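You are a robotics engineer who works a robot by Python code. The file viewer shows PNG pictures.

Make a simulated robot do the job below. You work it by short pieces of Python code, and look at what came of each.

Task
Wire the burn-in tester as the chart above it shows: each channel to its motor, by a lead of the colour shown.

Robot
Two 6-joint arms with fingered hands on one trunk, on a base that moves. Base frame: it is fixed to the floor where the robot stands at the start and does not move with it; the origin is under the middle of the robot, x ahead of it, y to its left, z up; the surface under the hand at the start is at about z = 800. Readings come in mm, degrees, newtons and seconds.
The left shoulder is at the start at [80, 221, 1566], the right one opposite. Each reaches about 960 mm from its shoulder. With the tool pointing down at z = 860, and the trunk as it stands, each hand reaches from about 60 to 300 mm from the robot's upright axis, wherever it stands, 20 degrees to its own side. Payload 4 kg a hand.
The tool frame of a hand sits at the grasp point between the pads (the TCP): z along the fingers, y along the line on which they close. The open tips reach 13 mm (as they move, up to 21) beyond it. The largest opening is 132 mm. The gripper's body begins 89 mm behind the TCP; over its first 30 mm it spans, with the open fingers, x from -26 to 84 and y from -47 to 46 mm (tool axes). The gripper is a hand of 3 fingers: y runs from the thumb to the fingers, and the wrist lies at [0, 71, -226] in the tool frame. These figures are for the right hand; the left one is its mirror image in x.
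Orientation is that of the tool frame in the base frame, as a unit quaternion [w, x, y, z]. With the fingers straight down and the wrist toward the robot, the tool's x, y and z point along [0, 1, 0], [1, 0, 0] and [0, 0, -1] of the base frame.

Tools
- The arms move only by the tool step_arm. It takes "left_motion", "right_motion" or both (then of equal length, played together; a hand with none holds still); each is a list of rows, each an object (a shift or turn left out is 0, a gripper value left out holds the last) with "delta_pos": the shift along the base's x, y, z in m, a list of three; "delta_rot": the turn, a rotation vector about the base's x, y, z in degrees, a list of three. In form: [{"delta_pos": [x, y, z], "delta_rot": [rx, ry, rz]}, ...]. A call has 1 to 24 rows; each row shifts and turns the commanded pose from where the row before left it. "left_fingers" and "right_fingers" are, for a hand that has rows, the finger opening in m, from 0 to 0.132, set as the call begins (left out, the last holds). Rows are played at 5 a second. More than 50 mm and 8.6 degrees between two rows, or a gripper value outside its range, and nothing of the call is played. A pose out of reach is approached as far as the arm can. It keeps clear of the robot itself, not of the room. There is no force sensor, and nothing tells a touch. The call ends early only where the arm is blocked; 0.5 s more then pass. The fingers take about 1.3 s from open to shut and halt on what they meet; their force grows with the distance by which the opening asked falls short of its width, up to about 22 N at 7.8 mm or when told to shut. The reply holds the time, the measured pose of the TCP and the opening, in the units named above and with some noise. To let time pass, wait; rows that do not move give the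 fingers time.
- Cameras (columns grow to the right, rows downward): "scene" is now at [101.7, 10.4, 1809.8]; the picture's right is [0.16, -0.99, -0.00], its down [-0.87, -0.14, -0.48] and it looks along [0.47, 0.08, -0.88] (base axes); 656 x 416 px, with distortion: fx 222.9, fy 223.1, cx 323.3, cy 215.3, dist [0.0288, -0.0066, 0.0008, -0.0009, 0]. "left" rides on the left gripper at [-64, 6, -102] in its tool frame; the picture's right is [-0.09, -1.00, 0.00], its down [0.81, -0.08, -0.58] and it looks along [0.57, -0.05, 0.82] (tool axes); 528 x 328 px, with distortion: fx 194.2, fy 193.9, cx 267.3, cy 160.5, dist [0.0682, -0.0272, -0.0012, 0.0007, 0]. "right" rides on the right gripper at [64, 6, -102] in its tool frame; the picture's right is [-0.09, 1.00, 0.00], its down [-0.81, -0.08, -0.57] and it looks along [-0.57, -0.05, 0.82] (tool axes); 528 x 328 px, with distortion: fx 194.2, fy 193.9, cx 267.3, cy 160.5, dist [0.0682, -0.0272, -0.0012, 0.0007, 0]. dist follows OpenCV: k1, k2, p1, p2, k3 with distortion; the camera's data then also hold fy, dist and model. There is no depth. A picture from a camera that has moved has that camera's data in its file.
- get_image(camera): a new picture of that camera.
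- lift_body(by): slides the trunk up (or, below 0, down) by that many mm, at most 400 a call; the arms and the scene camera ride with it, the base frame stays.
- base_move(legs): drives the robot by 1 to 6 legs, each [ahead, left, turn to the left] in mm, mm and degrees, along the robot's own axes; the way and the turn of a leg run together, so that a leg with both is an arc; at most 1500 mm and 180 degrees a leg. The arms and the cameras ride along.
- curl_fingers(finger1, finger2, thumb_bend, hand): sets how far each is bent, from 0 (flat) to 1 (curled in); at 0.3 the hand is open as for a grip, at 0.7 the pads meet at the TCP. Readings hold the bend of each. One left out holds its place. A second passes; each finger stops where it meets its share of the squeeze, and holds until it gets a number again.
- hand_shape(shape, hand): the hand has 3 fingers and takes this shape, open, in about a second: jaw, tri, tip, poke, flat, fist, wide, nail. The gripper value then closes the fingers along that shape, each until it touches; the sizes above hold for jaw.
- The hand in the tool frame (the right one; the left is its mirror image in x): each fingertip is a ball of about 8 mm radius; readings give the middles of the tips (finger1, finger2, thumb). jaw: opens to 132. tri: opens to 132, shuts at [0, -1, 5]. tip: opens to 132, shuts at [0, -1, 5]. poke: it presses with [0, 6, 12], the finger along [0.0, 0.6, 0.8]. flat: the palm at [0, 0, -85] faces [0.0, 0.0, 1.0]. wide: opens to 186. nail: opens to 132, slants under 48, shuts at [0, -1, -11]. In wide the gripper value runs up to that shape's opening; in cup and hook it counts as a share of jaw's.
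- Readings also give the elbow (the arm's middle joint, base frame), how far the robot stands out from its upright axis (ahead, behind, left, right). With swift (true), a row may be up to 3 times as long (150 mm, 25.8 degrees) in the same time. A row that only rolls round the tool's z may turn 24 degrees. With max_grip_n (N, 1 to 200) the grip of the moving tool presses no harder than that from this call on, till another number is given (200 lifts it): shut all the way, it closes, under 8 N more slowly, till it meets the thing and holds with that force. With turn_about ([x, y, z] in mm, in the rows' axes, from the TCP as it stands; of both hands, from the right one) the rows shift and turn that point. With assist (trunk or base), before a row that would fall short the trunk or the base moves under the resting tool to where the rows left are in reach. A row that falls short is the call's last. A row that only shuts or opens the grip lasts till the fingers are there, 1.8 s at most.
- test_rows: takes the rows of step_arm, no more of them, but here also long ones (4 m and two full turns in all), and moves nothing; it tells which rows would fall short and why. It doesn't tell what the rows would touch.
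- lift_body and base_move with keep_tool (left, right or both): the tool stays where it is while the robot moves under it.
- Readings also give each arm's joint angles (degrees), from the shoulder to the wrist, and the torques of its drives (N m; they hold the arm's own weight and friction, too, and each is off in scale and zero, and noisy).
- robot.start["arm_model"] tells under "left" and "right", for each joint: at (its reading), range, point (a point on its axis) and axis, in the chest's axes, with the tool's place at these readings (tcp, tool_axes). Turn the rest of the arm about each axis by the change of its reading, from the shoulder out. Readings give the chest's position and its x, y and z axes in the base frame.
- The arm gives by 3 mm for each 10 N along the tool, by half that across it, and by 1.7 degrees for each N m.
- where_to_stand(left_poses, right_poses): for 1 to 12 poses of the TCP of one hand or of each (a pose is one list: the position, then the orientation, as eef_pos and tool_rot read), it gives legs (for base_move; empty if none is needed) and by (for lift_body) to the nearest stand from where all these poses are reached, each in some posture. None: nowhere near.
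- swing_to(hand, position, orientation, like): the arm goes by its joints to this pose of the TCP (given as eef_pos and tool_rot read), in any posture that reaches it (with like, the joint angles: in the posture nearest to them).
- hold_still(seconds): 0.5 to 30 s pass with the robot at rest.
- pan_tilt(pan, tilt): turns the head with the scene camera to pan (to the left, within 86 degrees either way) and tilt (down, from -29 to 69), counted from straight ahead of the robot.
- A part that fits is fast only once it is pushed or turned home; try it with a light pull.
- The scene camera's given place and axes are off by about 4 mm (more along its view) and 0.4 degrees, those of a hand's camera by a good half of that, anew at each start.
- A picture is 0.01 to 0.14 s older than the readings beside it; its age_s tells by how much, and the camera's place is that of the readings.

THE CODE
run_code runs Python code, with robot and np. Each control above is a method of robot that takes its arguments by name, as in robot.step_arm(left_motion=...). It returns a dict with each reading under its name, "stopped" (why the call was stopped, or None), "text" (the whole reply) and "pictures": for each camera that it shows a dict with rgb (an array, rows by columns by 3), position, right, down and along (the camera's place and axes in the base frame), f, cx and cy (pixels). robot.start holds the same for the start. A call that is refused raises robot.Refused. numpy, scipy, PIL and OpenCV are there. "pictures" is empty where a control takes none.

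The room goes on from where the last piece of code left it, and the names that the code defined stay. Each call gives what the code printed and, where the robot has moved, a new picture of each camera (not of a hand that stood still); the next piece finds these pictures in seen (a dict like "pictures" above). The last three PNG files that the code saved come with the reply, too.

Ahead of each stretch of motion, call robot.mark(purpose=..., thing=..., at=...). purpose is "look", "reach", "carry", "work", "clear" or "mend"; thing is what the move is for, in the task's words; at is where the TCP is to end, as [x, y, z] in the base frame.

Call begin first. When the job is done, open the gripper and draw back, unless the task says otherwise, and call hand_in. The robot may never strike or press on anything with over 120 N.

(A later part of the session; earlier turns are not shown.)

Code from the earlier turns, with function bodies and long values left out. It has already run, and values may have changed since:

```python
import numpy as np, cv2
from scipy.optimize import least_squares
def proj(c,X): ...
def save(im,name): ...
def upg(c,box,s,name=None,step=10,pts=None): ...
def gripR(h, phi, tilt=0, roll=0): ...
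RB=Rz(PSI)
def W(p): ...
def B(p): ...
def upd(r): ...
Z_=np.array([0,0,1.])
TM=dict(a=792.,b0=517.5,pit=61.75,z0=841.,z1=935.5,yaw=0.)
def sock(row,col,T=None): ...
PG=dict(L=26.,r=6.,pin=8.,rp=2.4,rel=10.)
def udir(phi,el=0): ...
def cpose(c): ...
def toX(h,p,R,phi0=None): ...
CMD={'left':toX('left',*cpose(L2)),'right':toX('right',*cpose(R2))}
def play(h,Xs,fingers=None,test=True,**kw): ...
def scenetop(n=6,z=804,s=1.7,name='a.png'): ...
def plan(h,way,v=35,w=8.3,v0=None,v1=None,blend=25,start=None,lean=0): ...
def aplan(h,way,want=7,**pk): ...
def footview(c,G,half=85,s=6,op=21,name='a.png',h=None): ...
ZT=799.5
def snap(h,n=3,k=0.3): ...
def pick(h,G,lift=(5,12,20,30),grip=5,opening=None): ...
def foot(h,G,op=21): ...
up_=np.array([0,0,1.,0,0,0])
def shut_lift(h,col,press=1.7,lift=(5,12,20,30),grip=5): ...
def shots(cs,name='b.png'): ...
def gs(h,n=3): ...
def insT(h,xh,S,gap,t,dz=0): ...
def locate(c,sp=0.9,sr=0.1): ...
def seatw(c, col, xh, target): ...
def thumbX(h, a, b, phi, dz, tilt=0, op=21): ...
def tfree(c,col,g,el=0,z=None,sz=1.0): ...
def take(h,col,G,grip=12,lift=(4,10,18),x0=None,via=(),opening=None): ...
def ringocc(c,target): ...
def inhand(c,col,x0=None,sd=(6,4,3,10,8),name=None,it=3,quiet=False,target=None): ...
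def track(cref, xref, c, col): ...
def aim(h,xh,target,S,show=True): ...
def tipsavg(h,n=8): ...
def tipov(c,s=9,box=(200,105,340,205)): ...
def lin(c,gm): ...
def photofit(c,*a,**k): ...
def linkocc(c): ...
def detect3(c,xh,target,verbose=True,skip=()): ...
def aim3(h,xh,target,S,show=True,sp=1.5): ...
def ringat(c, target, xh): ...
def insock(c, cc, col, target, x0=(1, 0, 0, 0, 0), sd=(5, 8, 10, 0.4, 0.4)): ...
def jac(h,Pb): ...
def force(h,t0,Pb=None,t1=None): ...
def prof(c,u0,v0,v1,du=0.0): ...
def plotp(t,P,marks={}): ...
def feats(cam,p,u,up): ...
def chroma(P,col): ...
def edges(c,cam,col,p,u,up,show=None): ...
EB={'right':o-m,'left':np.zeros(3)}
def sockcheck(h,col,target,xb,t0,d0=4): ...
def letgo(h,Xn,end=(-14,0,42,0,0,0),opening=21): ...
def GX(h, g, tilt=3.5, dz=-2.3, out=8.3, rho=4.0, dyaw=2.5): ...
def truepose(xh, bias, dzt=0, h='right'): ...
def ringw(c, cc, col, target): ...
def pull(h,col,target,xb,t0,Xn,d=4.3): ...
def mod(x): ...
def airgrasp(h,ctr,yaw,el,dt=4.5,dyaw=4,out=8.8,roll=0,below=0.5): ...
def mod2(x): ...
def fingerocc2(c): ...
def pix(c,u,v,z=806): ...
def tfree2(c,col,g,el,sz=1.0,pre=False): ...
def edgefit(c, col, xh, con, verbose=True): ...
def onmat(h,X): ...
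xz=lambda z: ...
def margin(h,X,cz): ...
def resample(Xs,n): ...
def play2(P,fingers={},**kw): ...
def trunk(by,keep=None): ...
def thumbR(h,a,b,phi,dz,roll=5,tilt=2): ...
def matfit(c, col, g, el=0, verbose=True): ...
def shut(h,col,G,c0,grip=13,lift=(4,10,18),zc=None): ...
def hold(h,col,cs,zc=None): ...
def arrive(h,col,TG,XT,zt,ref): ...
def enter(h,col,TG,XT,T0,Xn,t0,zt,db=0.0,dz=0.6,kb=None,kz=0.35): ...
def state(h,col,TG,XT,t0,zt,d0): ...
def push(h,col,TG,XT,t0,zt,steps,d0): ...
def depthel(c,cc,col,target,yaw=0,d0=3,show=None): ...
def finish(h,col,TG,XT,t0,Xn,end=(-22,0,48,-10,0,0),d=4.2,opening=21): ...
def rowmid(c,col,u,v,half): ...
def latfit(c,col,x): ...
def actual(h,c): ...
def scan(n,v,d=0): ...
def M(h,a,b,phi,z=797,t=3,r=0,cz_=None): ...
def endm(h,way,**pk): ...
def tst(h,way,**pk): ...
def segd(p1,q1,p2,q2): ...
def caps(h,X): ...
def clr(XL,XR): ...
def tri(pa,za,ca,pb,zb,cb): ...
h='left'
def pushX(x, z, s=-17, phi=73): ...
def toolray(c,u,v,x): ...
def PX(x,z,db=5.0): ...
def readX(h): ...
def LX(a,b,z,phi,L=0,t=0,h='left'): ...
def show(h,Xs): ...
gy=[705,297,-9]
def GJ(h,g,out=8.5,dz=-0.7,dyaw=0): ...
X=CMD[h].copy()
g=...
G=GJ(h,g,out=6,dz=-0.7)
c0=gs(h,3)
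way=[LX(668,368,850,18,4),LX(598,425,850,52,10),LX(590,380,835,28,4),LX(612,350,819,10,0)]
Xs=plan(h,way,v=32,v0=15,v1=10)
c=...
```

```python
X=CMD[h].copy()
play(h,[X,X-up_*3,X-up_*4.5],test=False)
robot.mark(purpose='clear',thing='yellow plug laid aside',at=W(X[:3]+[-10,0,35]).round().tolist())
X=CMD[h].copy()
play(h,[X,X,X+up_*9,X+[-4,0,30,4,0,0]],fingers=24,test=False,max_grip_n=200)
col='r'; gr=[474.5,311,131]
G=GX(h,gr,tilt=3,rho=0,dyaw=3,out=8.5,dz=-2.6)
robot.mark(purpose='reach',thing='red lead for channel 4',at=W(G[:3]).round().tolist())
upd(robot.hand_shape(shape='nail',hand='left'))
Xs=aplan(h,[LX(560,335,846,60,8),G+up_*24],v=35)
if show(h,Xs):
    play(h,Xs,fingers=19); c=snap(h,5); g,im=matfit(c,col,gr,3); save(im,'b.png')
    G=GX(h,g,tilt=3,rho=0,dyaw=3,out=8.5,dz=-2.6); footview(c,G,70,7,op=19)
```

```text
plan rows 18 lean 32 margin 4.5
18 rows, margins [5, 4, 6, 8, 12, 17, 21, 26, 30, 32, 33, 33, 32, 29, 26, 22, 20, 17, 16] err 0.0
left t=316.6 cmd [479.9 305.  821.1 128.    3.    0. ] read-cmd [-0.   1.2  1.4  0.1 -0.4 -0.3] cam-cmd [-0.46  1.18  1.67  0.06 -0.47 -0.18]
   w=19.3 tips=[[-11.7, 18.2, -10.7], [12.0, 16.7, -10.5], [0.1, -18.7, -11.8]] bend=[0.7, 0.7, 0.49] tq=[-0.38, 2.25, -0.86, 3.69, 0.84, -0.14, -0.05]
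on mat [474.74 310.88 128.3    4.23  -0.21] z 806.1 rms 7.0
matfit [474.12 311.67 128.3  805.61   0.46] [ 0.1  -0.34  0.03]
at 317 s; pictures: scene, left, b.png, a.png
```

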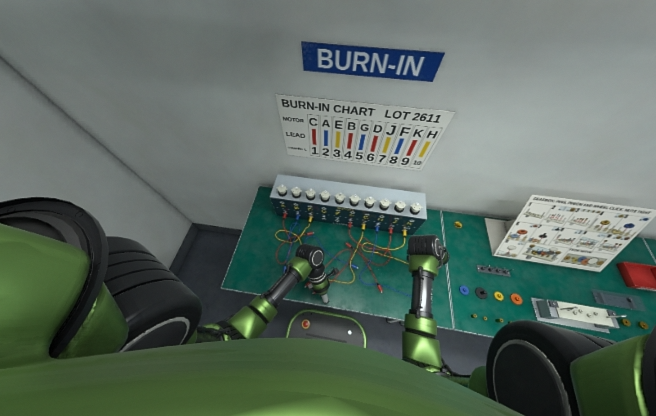

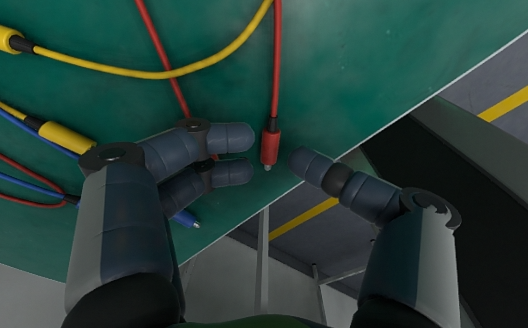

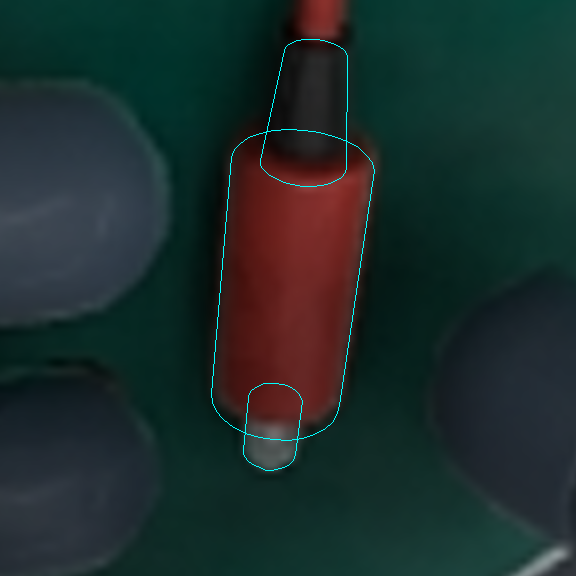

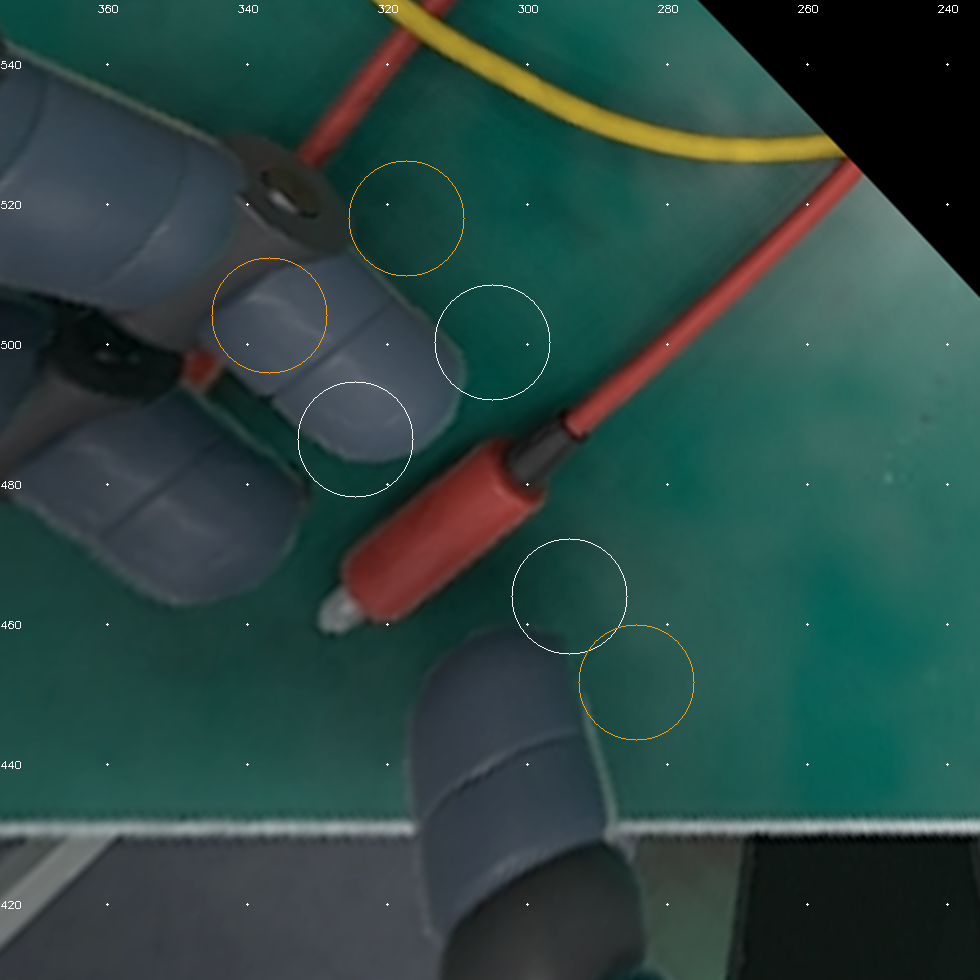

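```python
CMD[h]=CMD[h]+[-0.2,1.0,0,0,0,0]
tside=np.r_[udir(G[3]+90)[:2],0,0,0,0]
G=G+tside*4.0
play(h,[CMD[h],G+up_*14-tside*2,G+up_*7-tside*1.5,G+up_*2.5,G],test=False)
c0=gs(h,4); shots((c0,)); print(actual(h,c0))
```

```text
left t=317.6 cmd [476.  303.1 797.1 125.3   3.    0. ] read-cmd [-0.1  0.7  1.7 -0.1  0.4  0. ] cam-cmd [-1.12 -0.53  2.52  0.02  0.38  0.04]
   w=19.4 tips=[[-11.7, 18.2, -10.7], [12.0, 16.7, -10.5], [0.2, -18.4, -12.2]] bend=[0.7, 0.7, 0.49] tq=[-0.02, 3.71, -0.54, 3.17, 0.72, 0.17, -0.25]
[474.89 302.58 800.36 125.32   3.38   0.04]
at 318 s; pictures: scene, left, b.png
```

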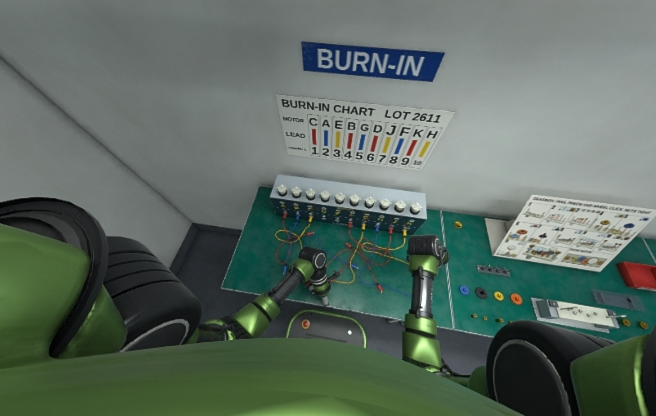

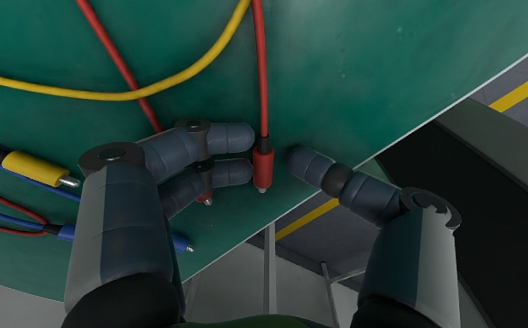

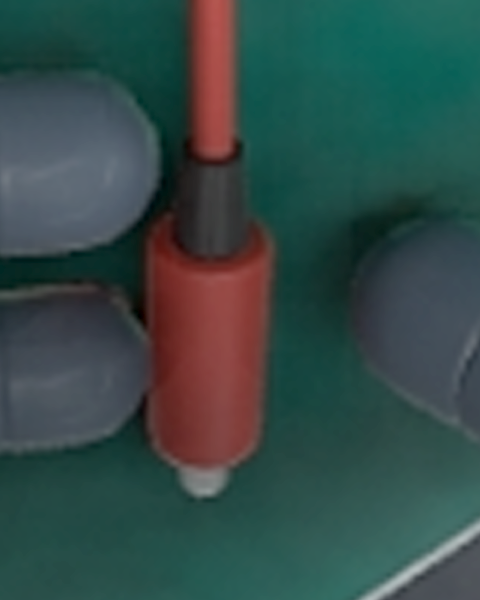

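```python
XT,zt,cs=shut(h,col,G,c0); XT=latfit(cs[2],col,XT); print(XT,zt)
```

```text
left t=318.6 cmd [476.  303.1 797.1 125.3   3.    0. ] read-cmd [-0.5  0.6  2.  -0.1  0.3 -0.1] cam-cmd [-1.47 -0.51  2.92  0.    0.3   0.09]
   w=5.4 tips=[[-11.2, 10.2, -10.2], [12.2, 11.4, -9.2], [-0.5, -12.7, -12.0]] bend=[0.73, 0.73, 0.55] tq=[-0.39, 2.6, -0.55, 3.47, 0.4, -0.03, -0.05]
left t=319.9 cmd [476.  303.1 815.1 125.3   3.    0. ] read-cmd [-1.5  0.5 -0.3 -0.1  0.4  0.1] cam-cmd [-1.42  1.81  1.13  0.02  0.31 -0.  ]
   w=5.1 tips=[[-11.9, 10.6, -10.8], [12.1, 9.6, -9.9], [0.4, -10.9, -12.4]] bend=[0.73, 0.73, 0.56] tq=[-0.41, 2.85, -0.3, 3.97, 0.76, -0.28, -0.14]
height read 800.8
inhand [ 8.47 -1.53 -5.42 -5.94 -1.32] rms 6.9
inhand [ 9.31 -1.07 -4.85 -6.45 -0.85] rms 6.5
edgefit [ 9.19 -1.53 -5.31 -5.94  1.41] tip z -4.8 [ 0.18 -0.61  0.05  0.01]
edgefit [ 9.5  -1.07 -5.49 -6.45  2.1 ] tip z -4.7 [ 0.18 -0.61  0.05 -0.01]
latfit [ 9.5  -1.26 -5.49 -5.81  2.1 ] widths 6.3 14.3
[ 9.5  -1.26 -5.49 -5.81  2.1 ] -5.832569904178266
at 320 s; pictures: scene, left, b.png
```

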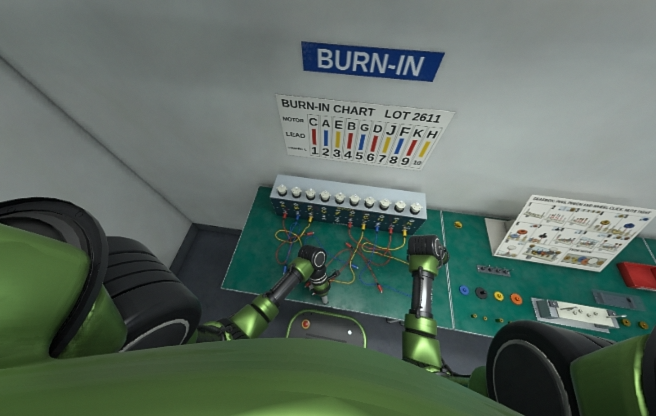

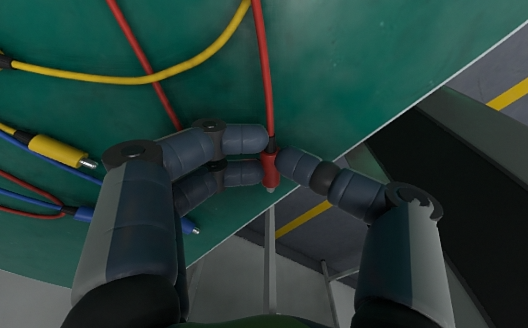

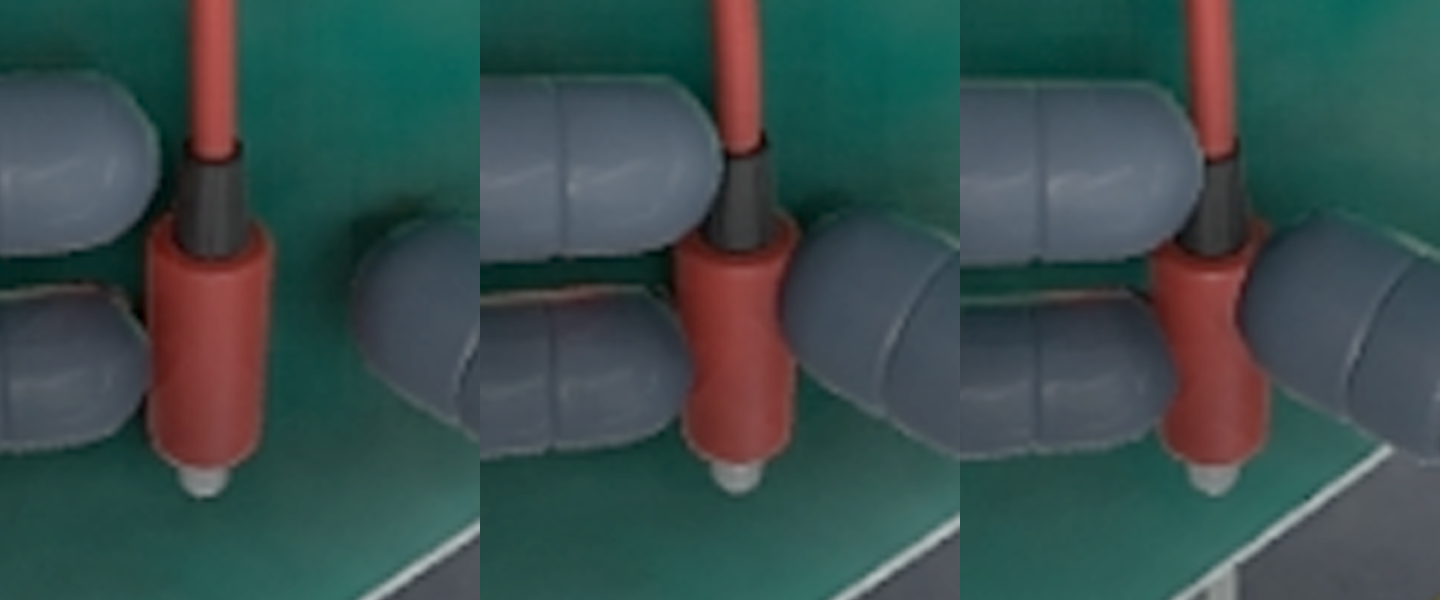

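```python
TG=(0,3); S=B(sock(*TG)); T0=4.2
F=insT(h,XT,S,5,T0,0.4); print(F)
robot.mark(purpose='carry',thing='red lead to channel 4',at=W(F[:3]).round().tolist())
way=[LX(505,292,862,108,16,3),LX(585,292,890,62,24,3),LX(680,326,865,18,8,4),F+[-18,0,3,0,0,0],F]
Xs=plan(h,way,v=32,v0=14,v1=7)
if show(h,Xs):
    play(h,Xs); c,Xn,xe,t0=arrive(h,col,TG,XT,zt,cs[2]); cs_=scenetop(name='c.png')
```

```text
[758.77 335.4  833.01  -5.7    4.2    0.  ]
19 rows, margins [16, 15, 14, 12, 9, 6, 5, 4, 5, 4, 3, 2, 3, 6, 9, 14, 19, 24, 27, 28] err 0.0
left t=324.1 cmd [758.8 335.4 833.   -5.7   4.2   0. ] read-cmd [ 0.5  1.2 -0.9 -0.1 -0.1 -0. ] cam-cmd [ 0.25  0.66 -1.53 -0.16 -0.06 -0.03]
   w=5.1 tips=[[-11.9, 10.6, -10.8], [12.1, 9.6, -9.9], [0.4, -10.9, -12.4]] bend=[0.74, 0.73, 0.56] tq=[-0.29, 13.72, -0.13, 4.38, -0.27, 0.08, -0.02]
rings [(0, 4)] actual-cmd [ 0.92  0.48 -0.77 -0.16 -0.05 -0.03] tip [-4.07  0.39 -0.4 ] [-0.05  2.03]
edgefit [ 9.17 -1.26 -5.45 -5.81  2.37] tip z -4.6 [ 0.06 -0.22  0.02 -0.  ]
at 324 s; pictures: scene, left, b.png, a.png, c.png
```

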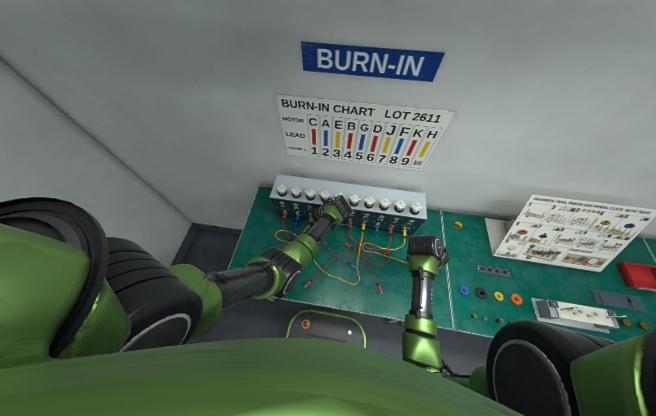

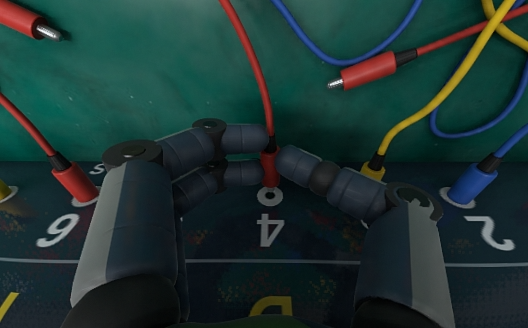

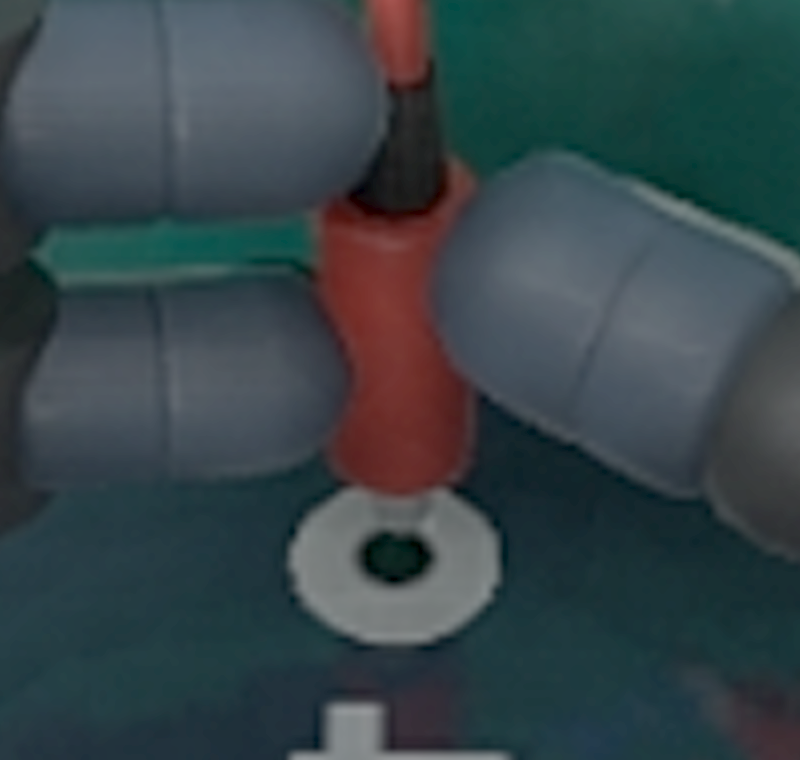

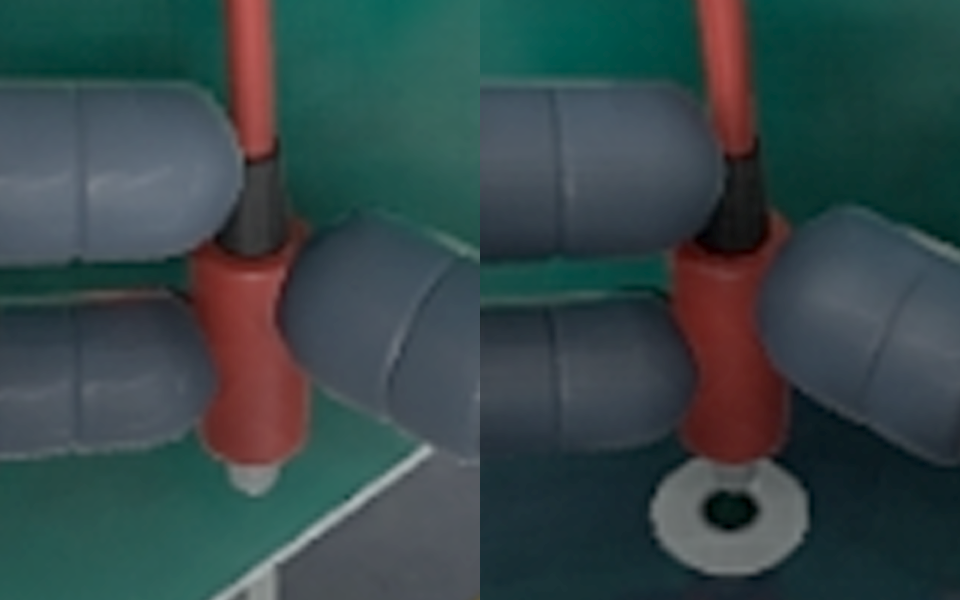

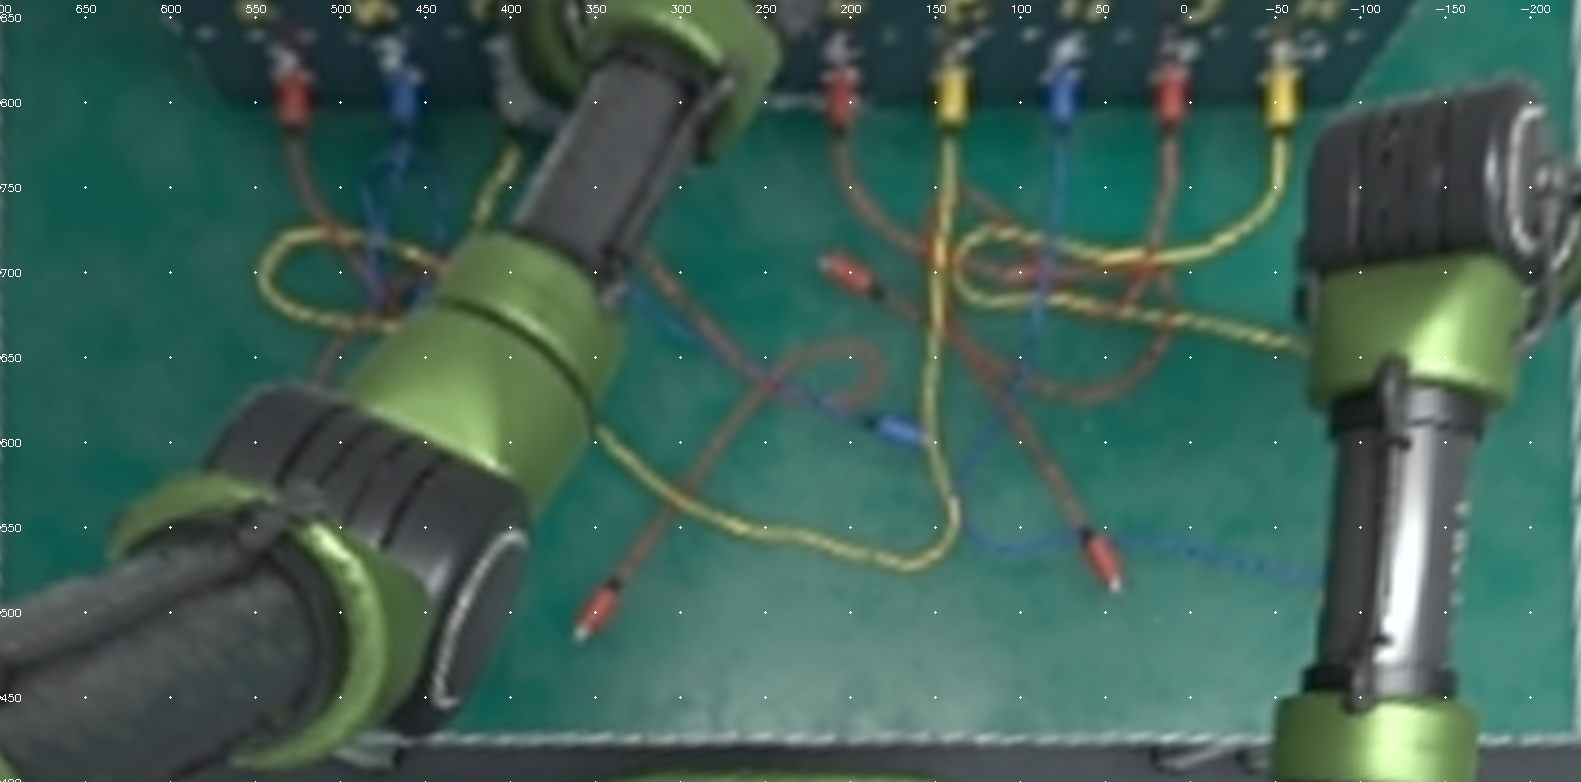

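```python
XT[0]=9.3
c,Xn,x=enter(h,col,TG,XT,T0,Xn,t0,zt,db=0,dz=0.6)
```

```text
left t=325.2 cmd [767.  334.9 833.6  -5.7   4.2   0. ] read-cmd [-2.8  0.3 -0.5  0.1 -0.1  0.1] cam-cmd [-1.23  0.13  0.34 -0.   -0.05  0.12]
   w=2.9 tips=[[-12.2, 4.0, -13.9], [11.3, 11.0, -8.4], [-0.5, -8.3, -14.1]] bend=[0.77, 0.73, 0.57] tq=[-0.77, 16.02, -0.08, 4.76, -0.32, 0.23, 0.04]
rings [(0, 4)] actual [765.7 334.8 833.9  -5.7   4.2   0.1] -cmd [-1.2 -0.1  0.3 -0.  -0.   0.1]
force by hand [ 0.3 -0.8  1.8] resid [ 0.12 -1.    0.43  0.01  0.01 -0.  ]
edges: depth -37.3 el -33.4 resid [ 0.08 -1.22  0.78] front only -2.0
tip [ 1.79 -0.61  1.28] [0.1  2.05]
edgefit [12.83 -1.26 -0.78 -5.81 23.18] tip z 7.3 [ 0.59 -2.2   0.26 -0.01]
at 325 s; pictures: scene, left, b.png
```

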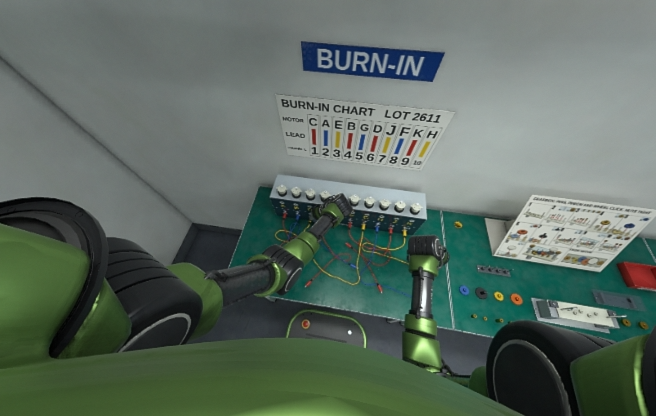

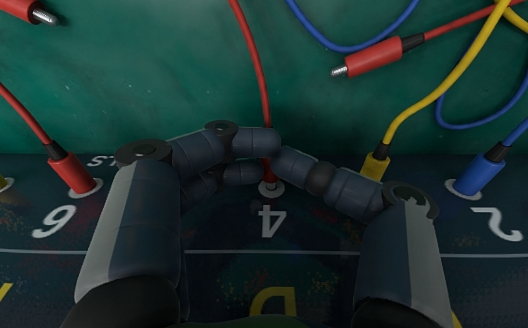

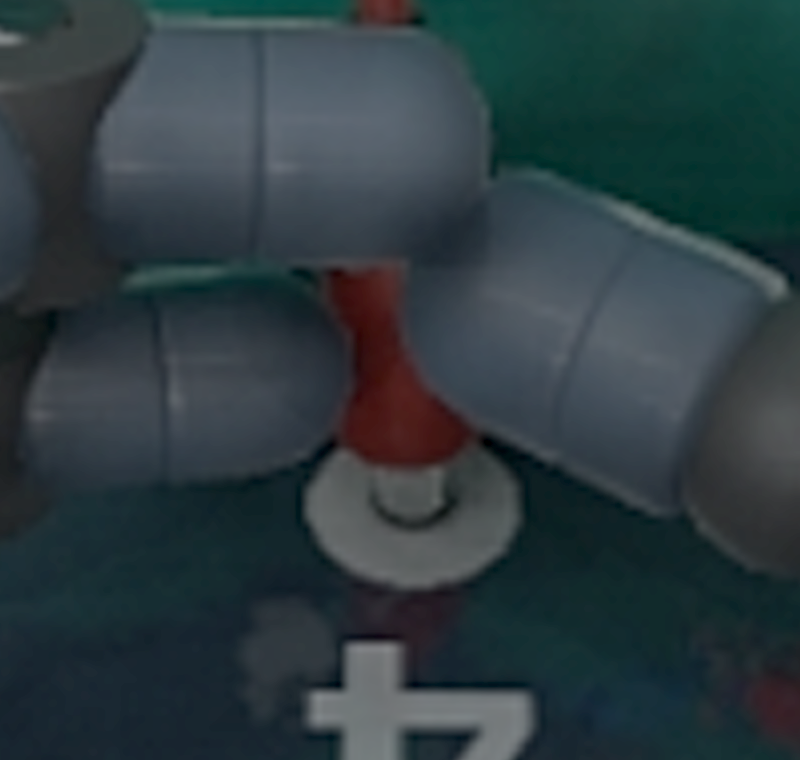

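```python
c=gs(h,16); cS=c
upg(c,(245,115,300,205),12,'a.png',step=5)
print(PG,TM)
```

```text
left t=325.2 cmd [767.  334.9 833.6  -5.7   4.2   0. ] read-cmd [-2.8  0.3 -0.5  0.1 -0.1  0.1] cam-cmd [-1.23  0.13  0.34 -0.   -0.05  0.12]
   w=2.9 tips=[[-12.2, 4.0, -13.9], [11.3, 11.0, -8.4], [-0.5, -8.3, -14.1]] bend=[0.77, 0.73, 0.57] tq=[-0.77, 16.02, -0.08, 4.76, -0.32, 0.23, 0.04]
{'L': 25.0, 'r': 6.0, 'pin': 8.0, 'rp': 2.5, 'rel': 10.0, 'r0': 4.0, 'r1': 3.0} {'a': 793.5823215410394, 'b0': 521.7616593897485, 'pit': 61.98792947818575, 'z0': 839.5231498936256, 'z1': 934.551747070302, 'yaw': 0.11166174513985064}
at 325 s; pictures: a.png
```

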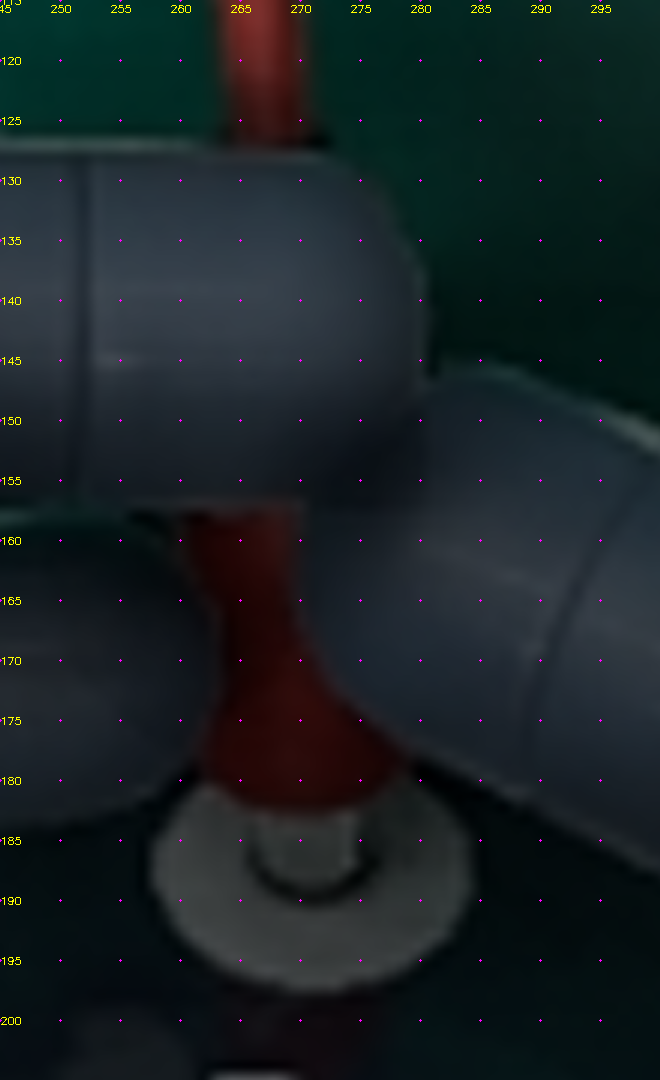

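```python
o=ringat(c,TG,XT); detect3(c,XT,TG,verbose=False)
if o is not None and not any((r,k)==TG for r,k,_ in c['det']): c['det'].append((*TG,o[0]))
Xn,cc=locate(c,1.5,0.12); print(Xn)
Rn=gripR(h,*Xn[3:]); tips=[Xn[:3]+Rn@(np.array(t)+[0,0,2.0]) for t in c['tips']]
for el in (0,4,8,12,16):
    def fv(d,key,el=el):
        u=udir(0,el); p=S+u*(d-20.5); f=feats(cc,W(p),RB@u,Z_); f['endc']=proj(cc,W(p-u*22.5)); return f[key][1]
    d=least_squares(lambda x:[fv(x[0],'front')-(182.5-EB[h][2])],[1.]).x[0]
    u=udir(0,el); dist=[np.linalg.norm((t-S)-u*((t-S)@u)).round(1) for t in tips]
    print('el',el,'depth',round(d,1),'end centre v',round(fv(d,'endc'),1),'relend',round(fv(d,'relend'),1),'tip dist',dist,'tip above axis',[round(t[2]-(S[2]+(t[0]-S[0])*np.tan(np.radians(el))),1) for t in tips])
print(EB)
```

```text
[765.74 334.79 833.92  -5.7    4.15   0.12]
el 0 depth -2.0 end centre v 129.4 relend 132.4 tip dist [np.float64(6.5), np.float64(13.1), np.float64(9.8)] tip above axis [np.float64(5.4), np.float64(1.6), np.float64(6.4)]
el 4 depth -1.0 end centre v 128.4 relend 130.9 tip dist [np.float64(9.0), np.float64(13.3), np.float64(11.2)] tip above axis [np.float64(8.2), np.float64(2.8), np.float64(8.4)]
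el 8 depth -0.0 end centre v 127.7 relend 129.7 tip dist [np.float64(11.6), np.float64(13.7), np.float64(12.7)] tip above axis [np.float64(11.1), np.float64(4.1), np.float64(10.4)]
el 12 depth 0.8 end centre v 127.2 relend 128.9 tip dist [np.float64(14.3), np.float64(14.1), np.float64(14.2)] tip above axis [np.float64(14.1), np.float64(5.4), np.float64(12.4)]
el 16 depth 1.5 end centre v 127.1 relend 128.3 tip dist [np.float64(16.9), np.float64(14.6), np.float64(15.8)] tip above axis [np.float64(17.1), np.float64(6.7), np.float64(14.5)]
{'right': array([-2.5 , -1.38, -0.81]), 'left': array([-2.5 , -1.38, -0.81])}
at 325 s; pictures: none, as the robot has not moved
```

```python
X=CMD[h].copy()
robot.mark(purpose='mend',thing='red plug that slipped in the fingers at channel 4',at=W(X[:3]+[-55,0,-26]).round().tolist())
play(h,[X,X+[-7,0,-2,0,0,0],X+[-24,0,-12,0,0,0],X+[-43,0,-21,0,0,0],X+[-55,0,-26,0,0,0]],test=False)
c=gs(h,4); upg(c,(170,60,370,260),5,'a.png',step=0)
```

```text
left t=326.7 cmd [712.  334.9 807.6  -5.7   4.2   0. ] read-cmd [-2.2 -1.2 -0.9  0.2 -0.1 -0. ] cam-cmd [-1.79 -0.49  0.77  0.02  0.06  0.17]
   w=1.7 tips=[[-12.1, 3.5, -14.0], [11.3, 11.0, -8.4], [-0.5, -8.3, -14.1]] bend=[0.77, 0.73, 0.58] tq=[-0.85, 11.03, -0.58, 5.13, 0.04, -0.02, -0.17]
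at 327 s; pictures: scene, left, a.png
```

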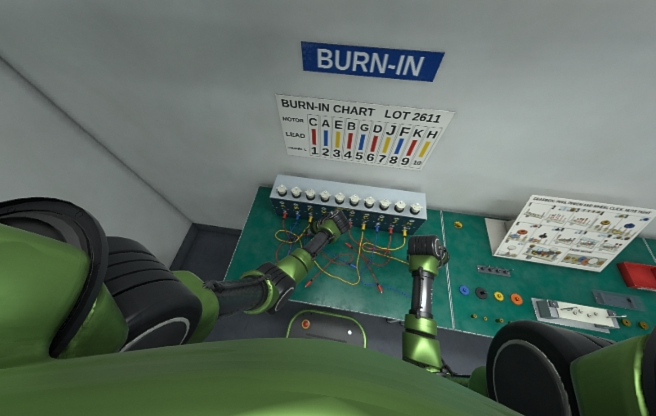

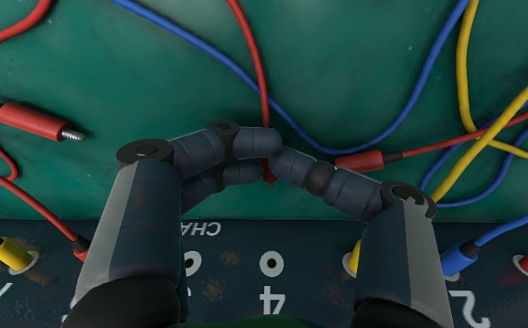

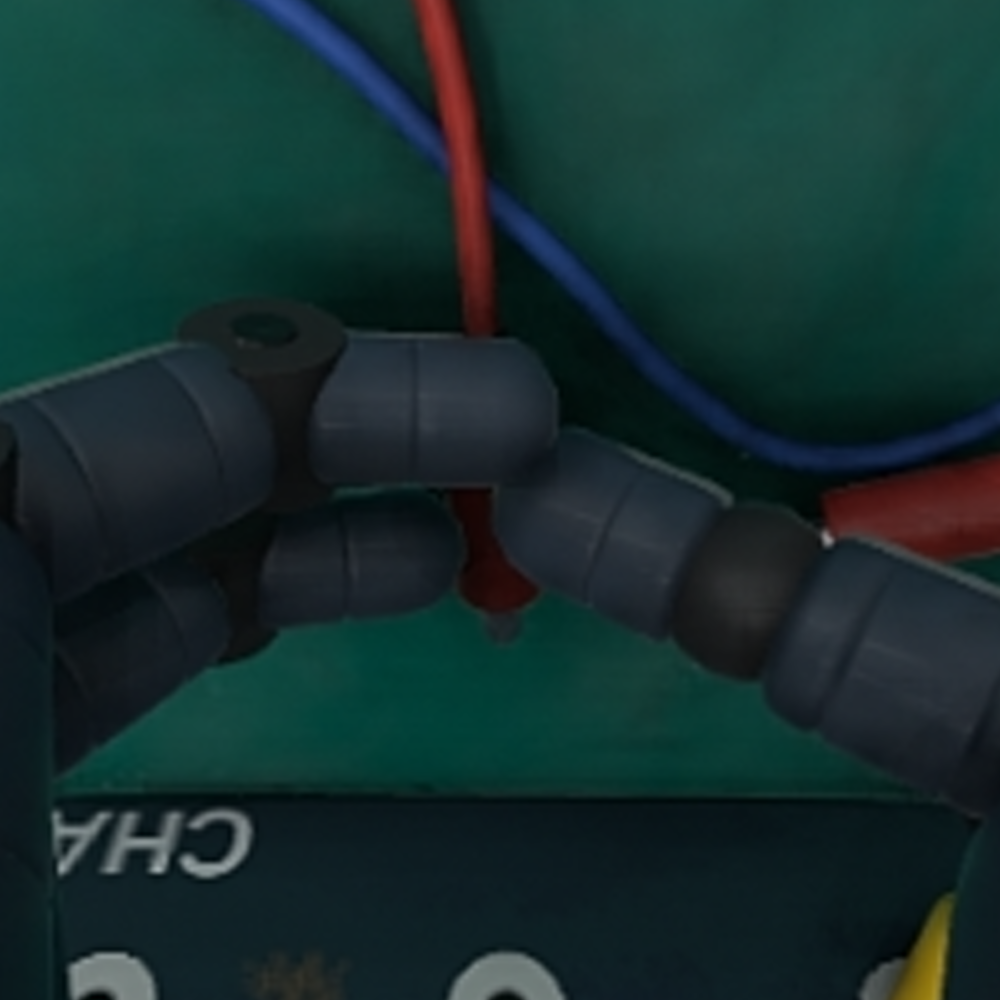

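```python
CMD[h]=CMD[h]+[-1.5,-0.6,0,0,0,0]
X=CMD[h].copy(); Y=np.array([716,300,806.0,0,3.5,0])
play(h,[X,X+[1,-8,4,1,0,0],(X+Y)/2+up_*4,Y+[0,4,3,0,0,0],Y],test=False)
play(h,[Y,Y,Y+up_*3,Y+up_*7],fingers=22,test=False,max_grip_n=200)
c=snap(h,5); g,im=matfit(c,col,[725,300,5],1); save(im,'b.png')
G=GX(h,g,tilt=4,rho=0,dyaw=3,out=8.3,dz=-3.0); footview(c,G,70,7,op=22); print(G)
```

```text
left t=330.0 cmd [716.  300.  813.    0.    3.5   0. ] read-cmd [0.3 0.9 0.9 0.1 0.1 0. ] cam-cmd [2.02 0.37 0.6  0.19 0.07 0.15]
   w=22.2 tips=[[-11.6, 18.1, -10.5], [12.1, 19.5, -10.2], [-0.8, -20.2, -11.6]] bend=[0.7, 0.68, 0.48] tq=[-1.8, 13.13, -0.18, 5.13, -0.1, -0.17, -0.08]
on mat [724.4  303.96  -2.04   2.02  -0.31] z 805.5 rms 5.3
matfit [724.98 303.94  -2.04 805.55  -0.16] [ 0.02 -0.05  0.  ]
[717.22 304.02 796.96  -5.04   4.     0.  ]
at 330 s; pictures: scene, left, b.png, a.png
```

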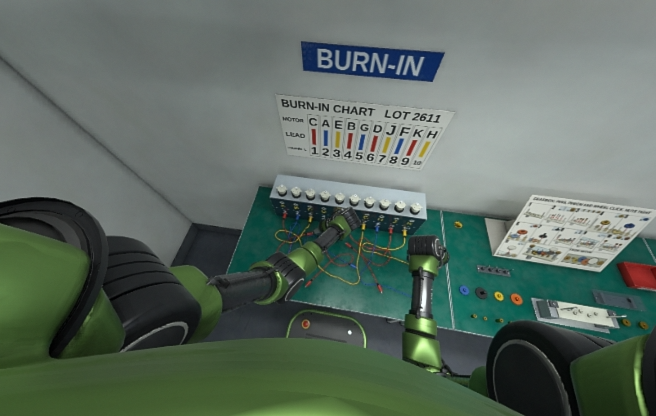

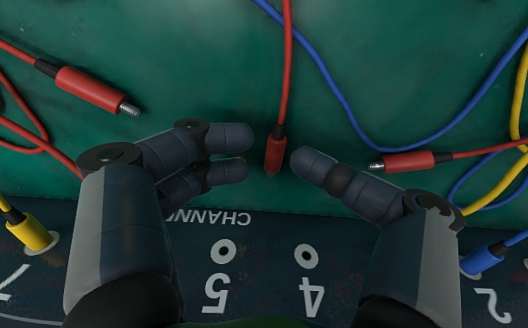

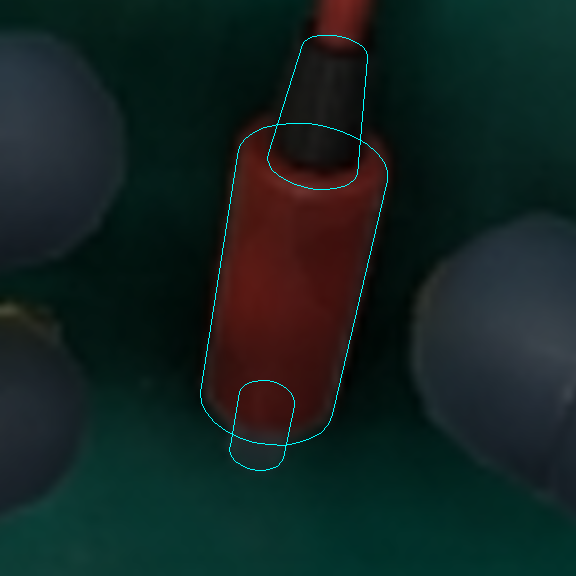

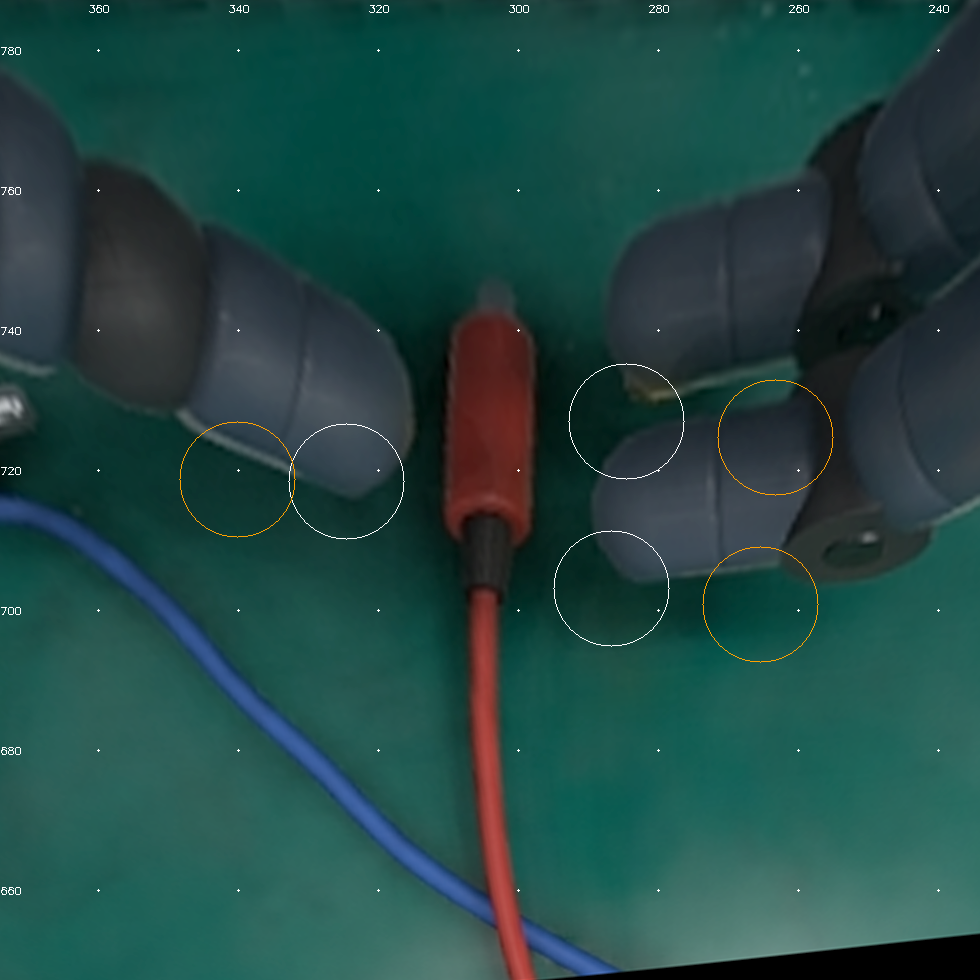

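```python
Xc=toX(h,*cpose(c),CMD[h][3]); print(Xc); CMD[h][:2]=Xc[:2]
G=GX(h,g,tilt=3.5,rho=0,dyaw=3,out=8.0,dz=-3.5)
robot.mark(purpose='mend',thing='red plug, fresh grip',at=W(G[:3]).round().tolist())
play(h,[CMD[h],G+up_*9,G+up_*4,G],test=False)
c0=gs(h,5); detect3(c0,XT,None,verbose=False); X0l,_=locate(c0,1.5,0.12); print([(r,k+1) for r,k,_ in c0['det']],X0l,actual(h,c0)); shots((c0,))
```

```text
[716.48 300.15 813.2    0.11   3.55   0.09]
left t=331.3 cmd [717.4 304.  796.3  -5.    3.5   0. ] read-cmd [ 0.7  0.1  1.9 -0.2 -0.1  0.2] cam-cmd [ 1.72  0.11  1.67 -0.31 -0.07  0.05]
   w=22.2 tips=[[-11.6, 18.1, -10.5], [12.1, 18.2, -10.0], [0.9, -20.4, -13.1]] bend=[0.7, 0.69, 0.48] tq=[-1.41, 12.45, -0.7, 3.28, 0.17, 0.2, -0.09]
[(0, 4), (0, 5)] [718.89 304.34 798.71  -5.35   3.44   0.08] [719.17 304.11 798.72  -5.34   3.43   0.05]
at 331 s; pictures: scene, left, b.png
```

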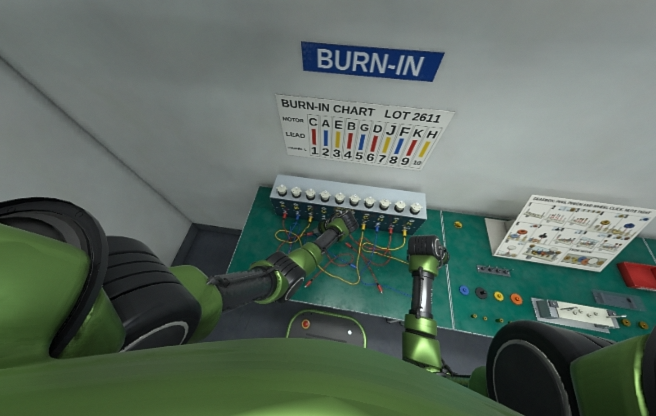

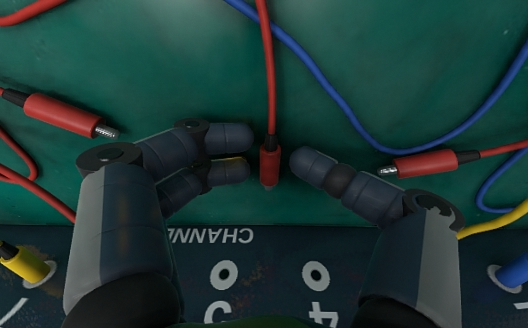

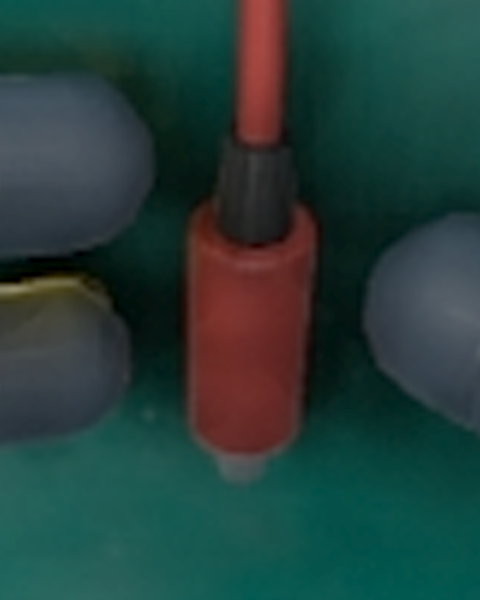

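```python
def ringX(c,xh,TG=None):
    detect3(c,xh,TG,verbose=False); return locate(c,1.5,0.12)[0] if c['det'] else None
upd(robot.step_arm(**{h+'_motion':[{'delta_pos':[0,0,0]}],h+'_fingers':0.0},max_grip_n=13))
c1=gs(h,4); X1l=ringX(c1,XT); print(X1l)
play(h,[G]+[G+up_*q for q in (4,10,18)],test=False)
c2=gs(h,4); shots((c0,c1,c2))
XT,zt,cs=hold(h,col,(c0,c1,c2),zc=X1l[2]); XT=latfit(cs[2],col,XT); print(XT,zt)
```

```text
left t=332.8 cmd [717.4 304.  796.3  -5.    3.5   0. ] read-cmd [ 0.4  0.6  0.6 -0.2 -0.1  0. ] cam-cmd [ 0.48 -0.1   1.34 -0.31 -0.1   0.06]
   w=7.8 tips=[[-11.4, 9.9, -12.2], [12.0, 10.0, -10.8], [-0.3, -11.9, -14.1]] bend=[0.74, 0.74, 0.54] tq=[-1.04, 11.62, 0.03, 3.84, 0.04, -0.08, -0.06]
[718.7  304.16 797.64  -5.33   3.41   0.03]
left t=333.9 cmd [717.4 304.  814.3  -5.    3.5   0. ] read-cmd [-0.5 -1.5  0.3 -0.2 -0.1 -0.1] cam-cmd [ 0.01  0.83  0.58 -0.3  -0.06  0.08]
   w=7.7 tips=[[-11.4, 9.9, -12.2], [12.0, 10.0, -10.8], [-0.3, -11.9, -14.1]] bend=[0.74, 0.74, 0.54] tq=[-0.77, 12.15, -0.07, 4.53, -0.21, -0.2, -0.09]
height read 798.4
inhand [ 7.54 -1.36 -5.57 -5.83 -0.18] rms 4.4
inhand [ 7.7  -1.36 -5.32 -5.41  0.34] rms 5.2
edgefit [ 6.7  -1.36 -7.7  -5.83  2.35] tip z -6.9 [ 0.05 -0.18  0.02  0.  ]
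edgefit [ 6.3  -1.36 -7.88 -5.41  3.54] tip z -6.6 [ 0.04 -0.13  0.01 -0.  ]
latfit [ 6.3  -1.34 -7.88 -5.59  3.54] widths 8.0 13.9
[ 6.3  -1.34 -7.88 -5.59  3.54] -8.27325470369858
at 334 s; pictures: scene, left, b.png
```

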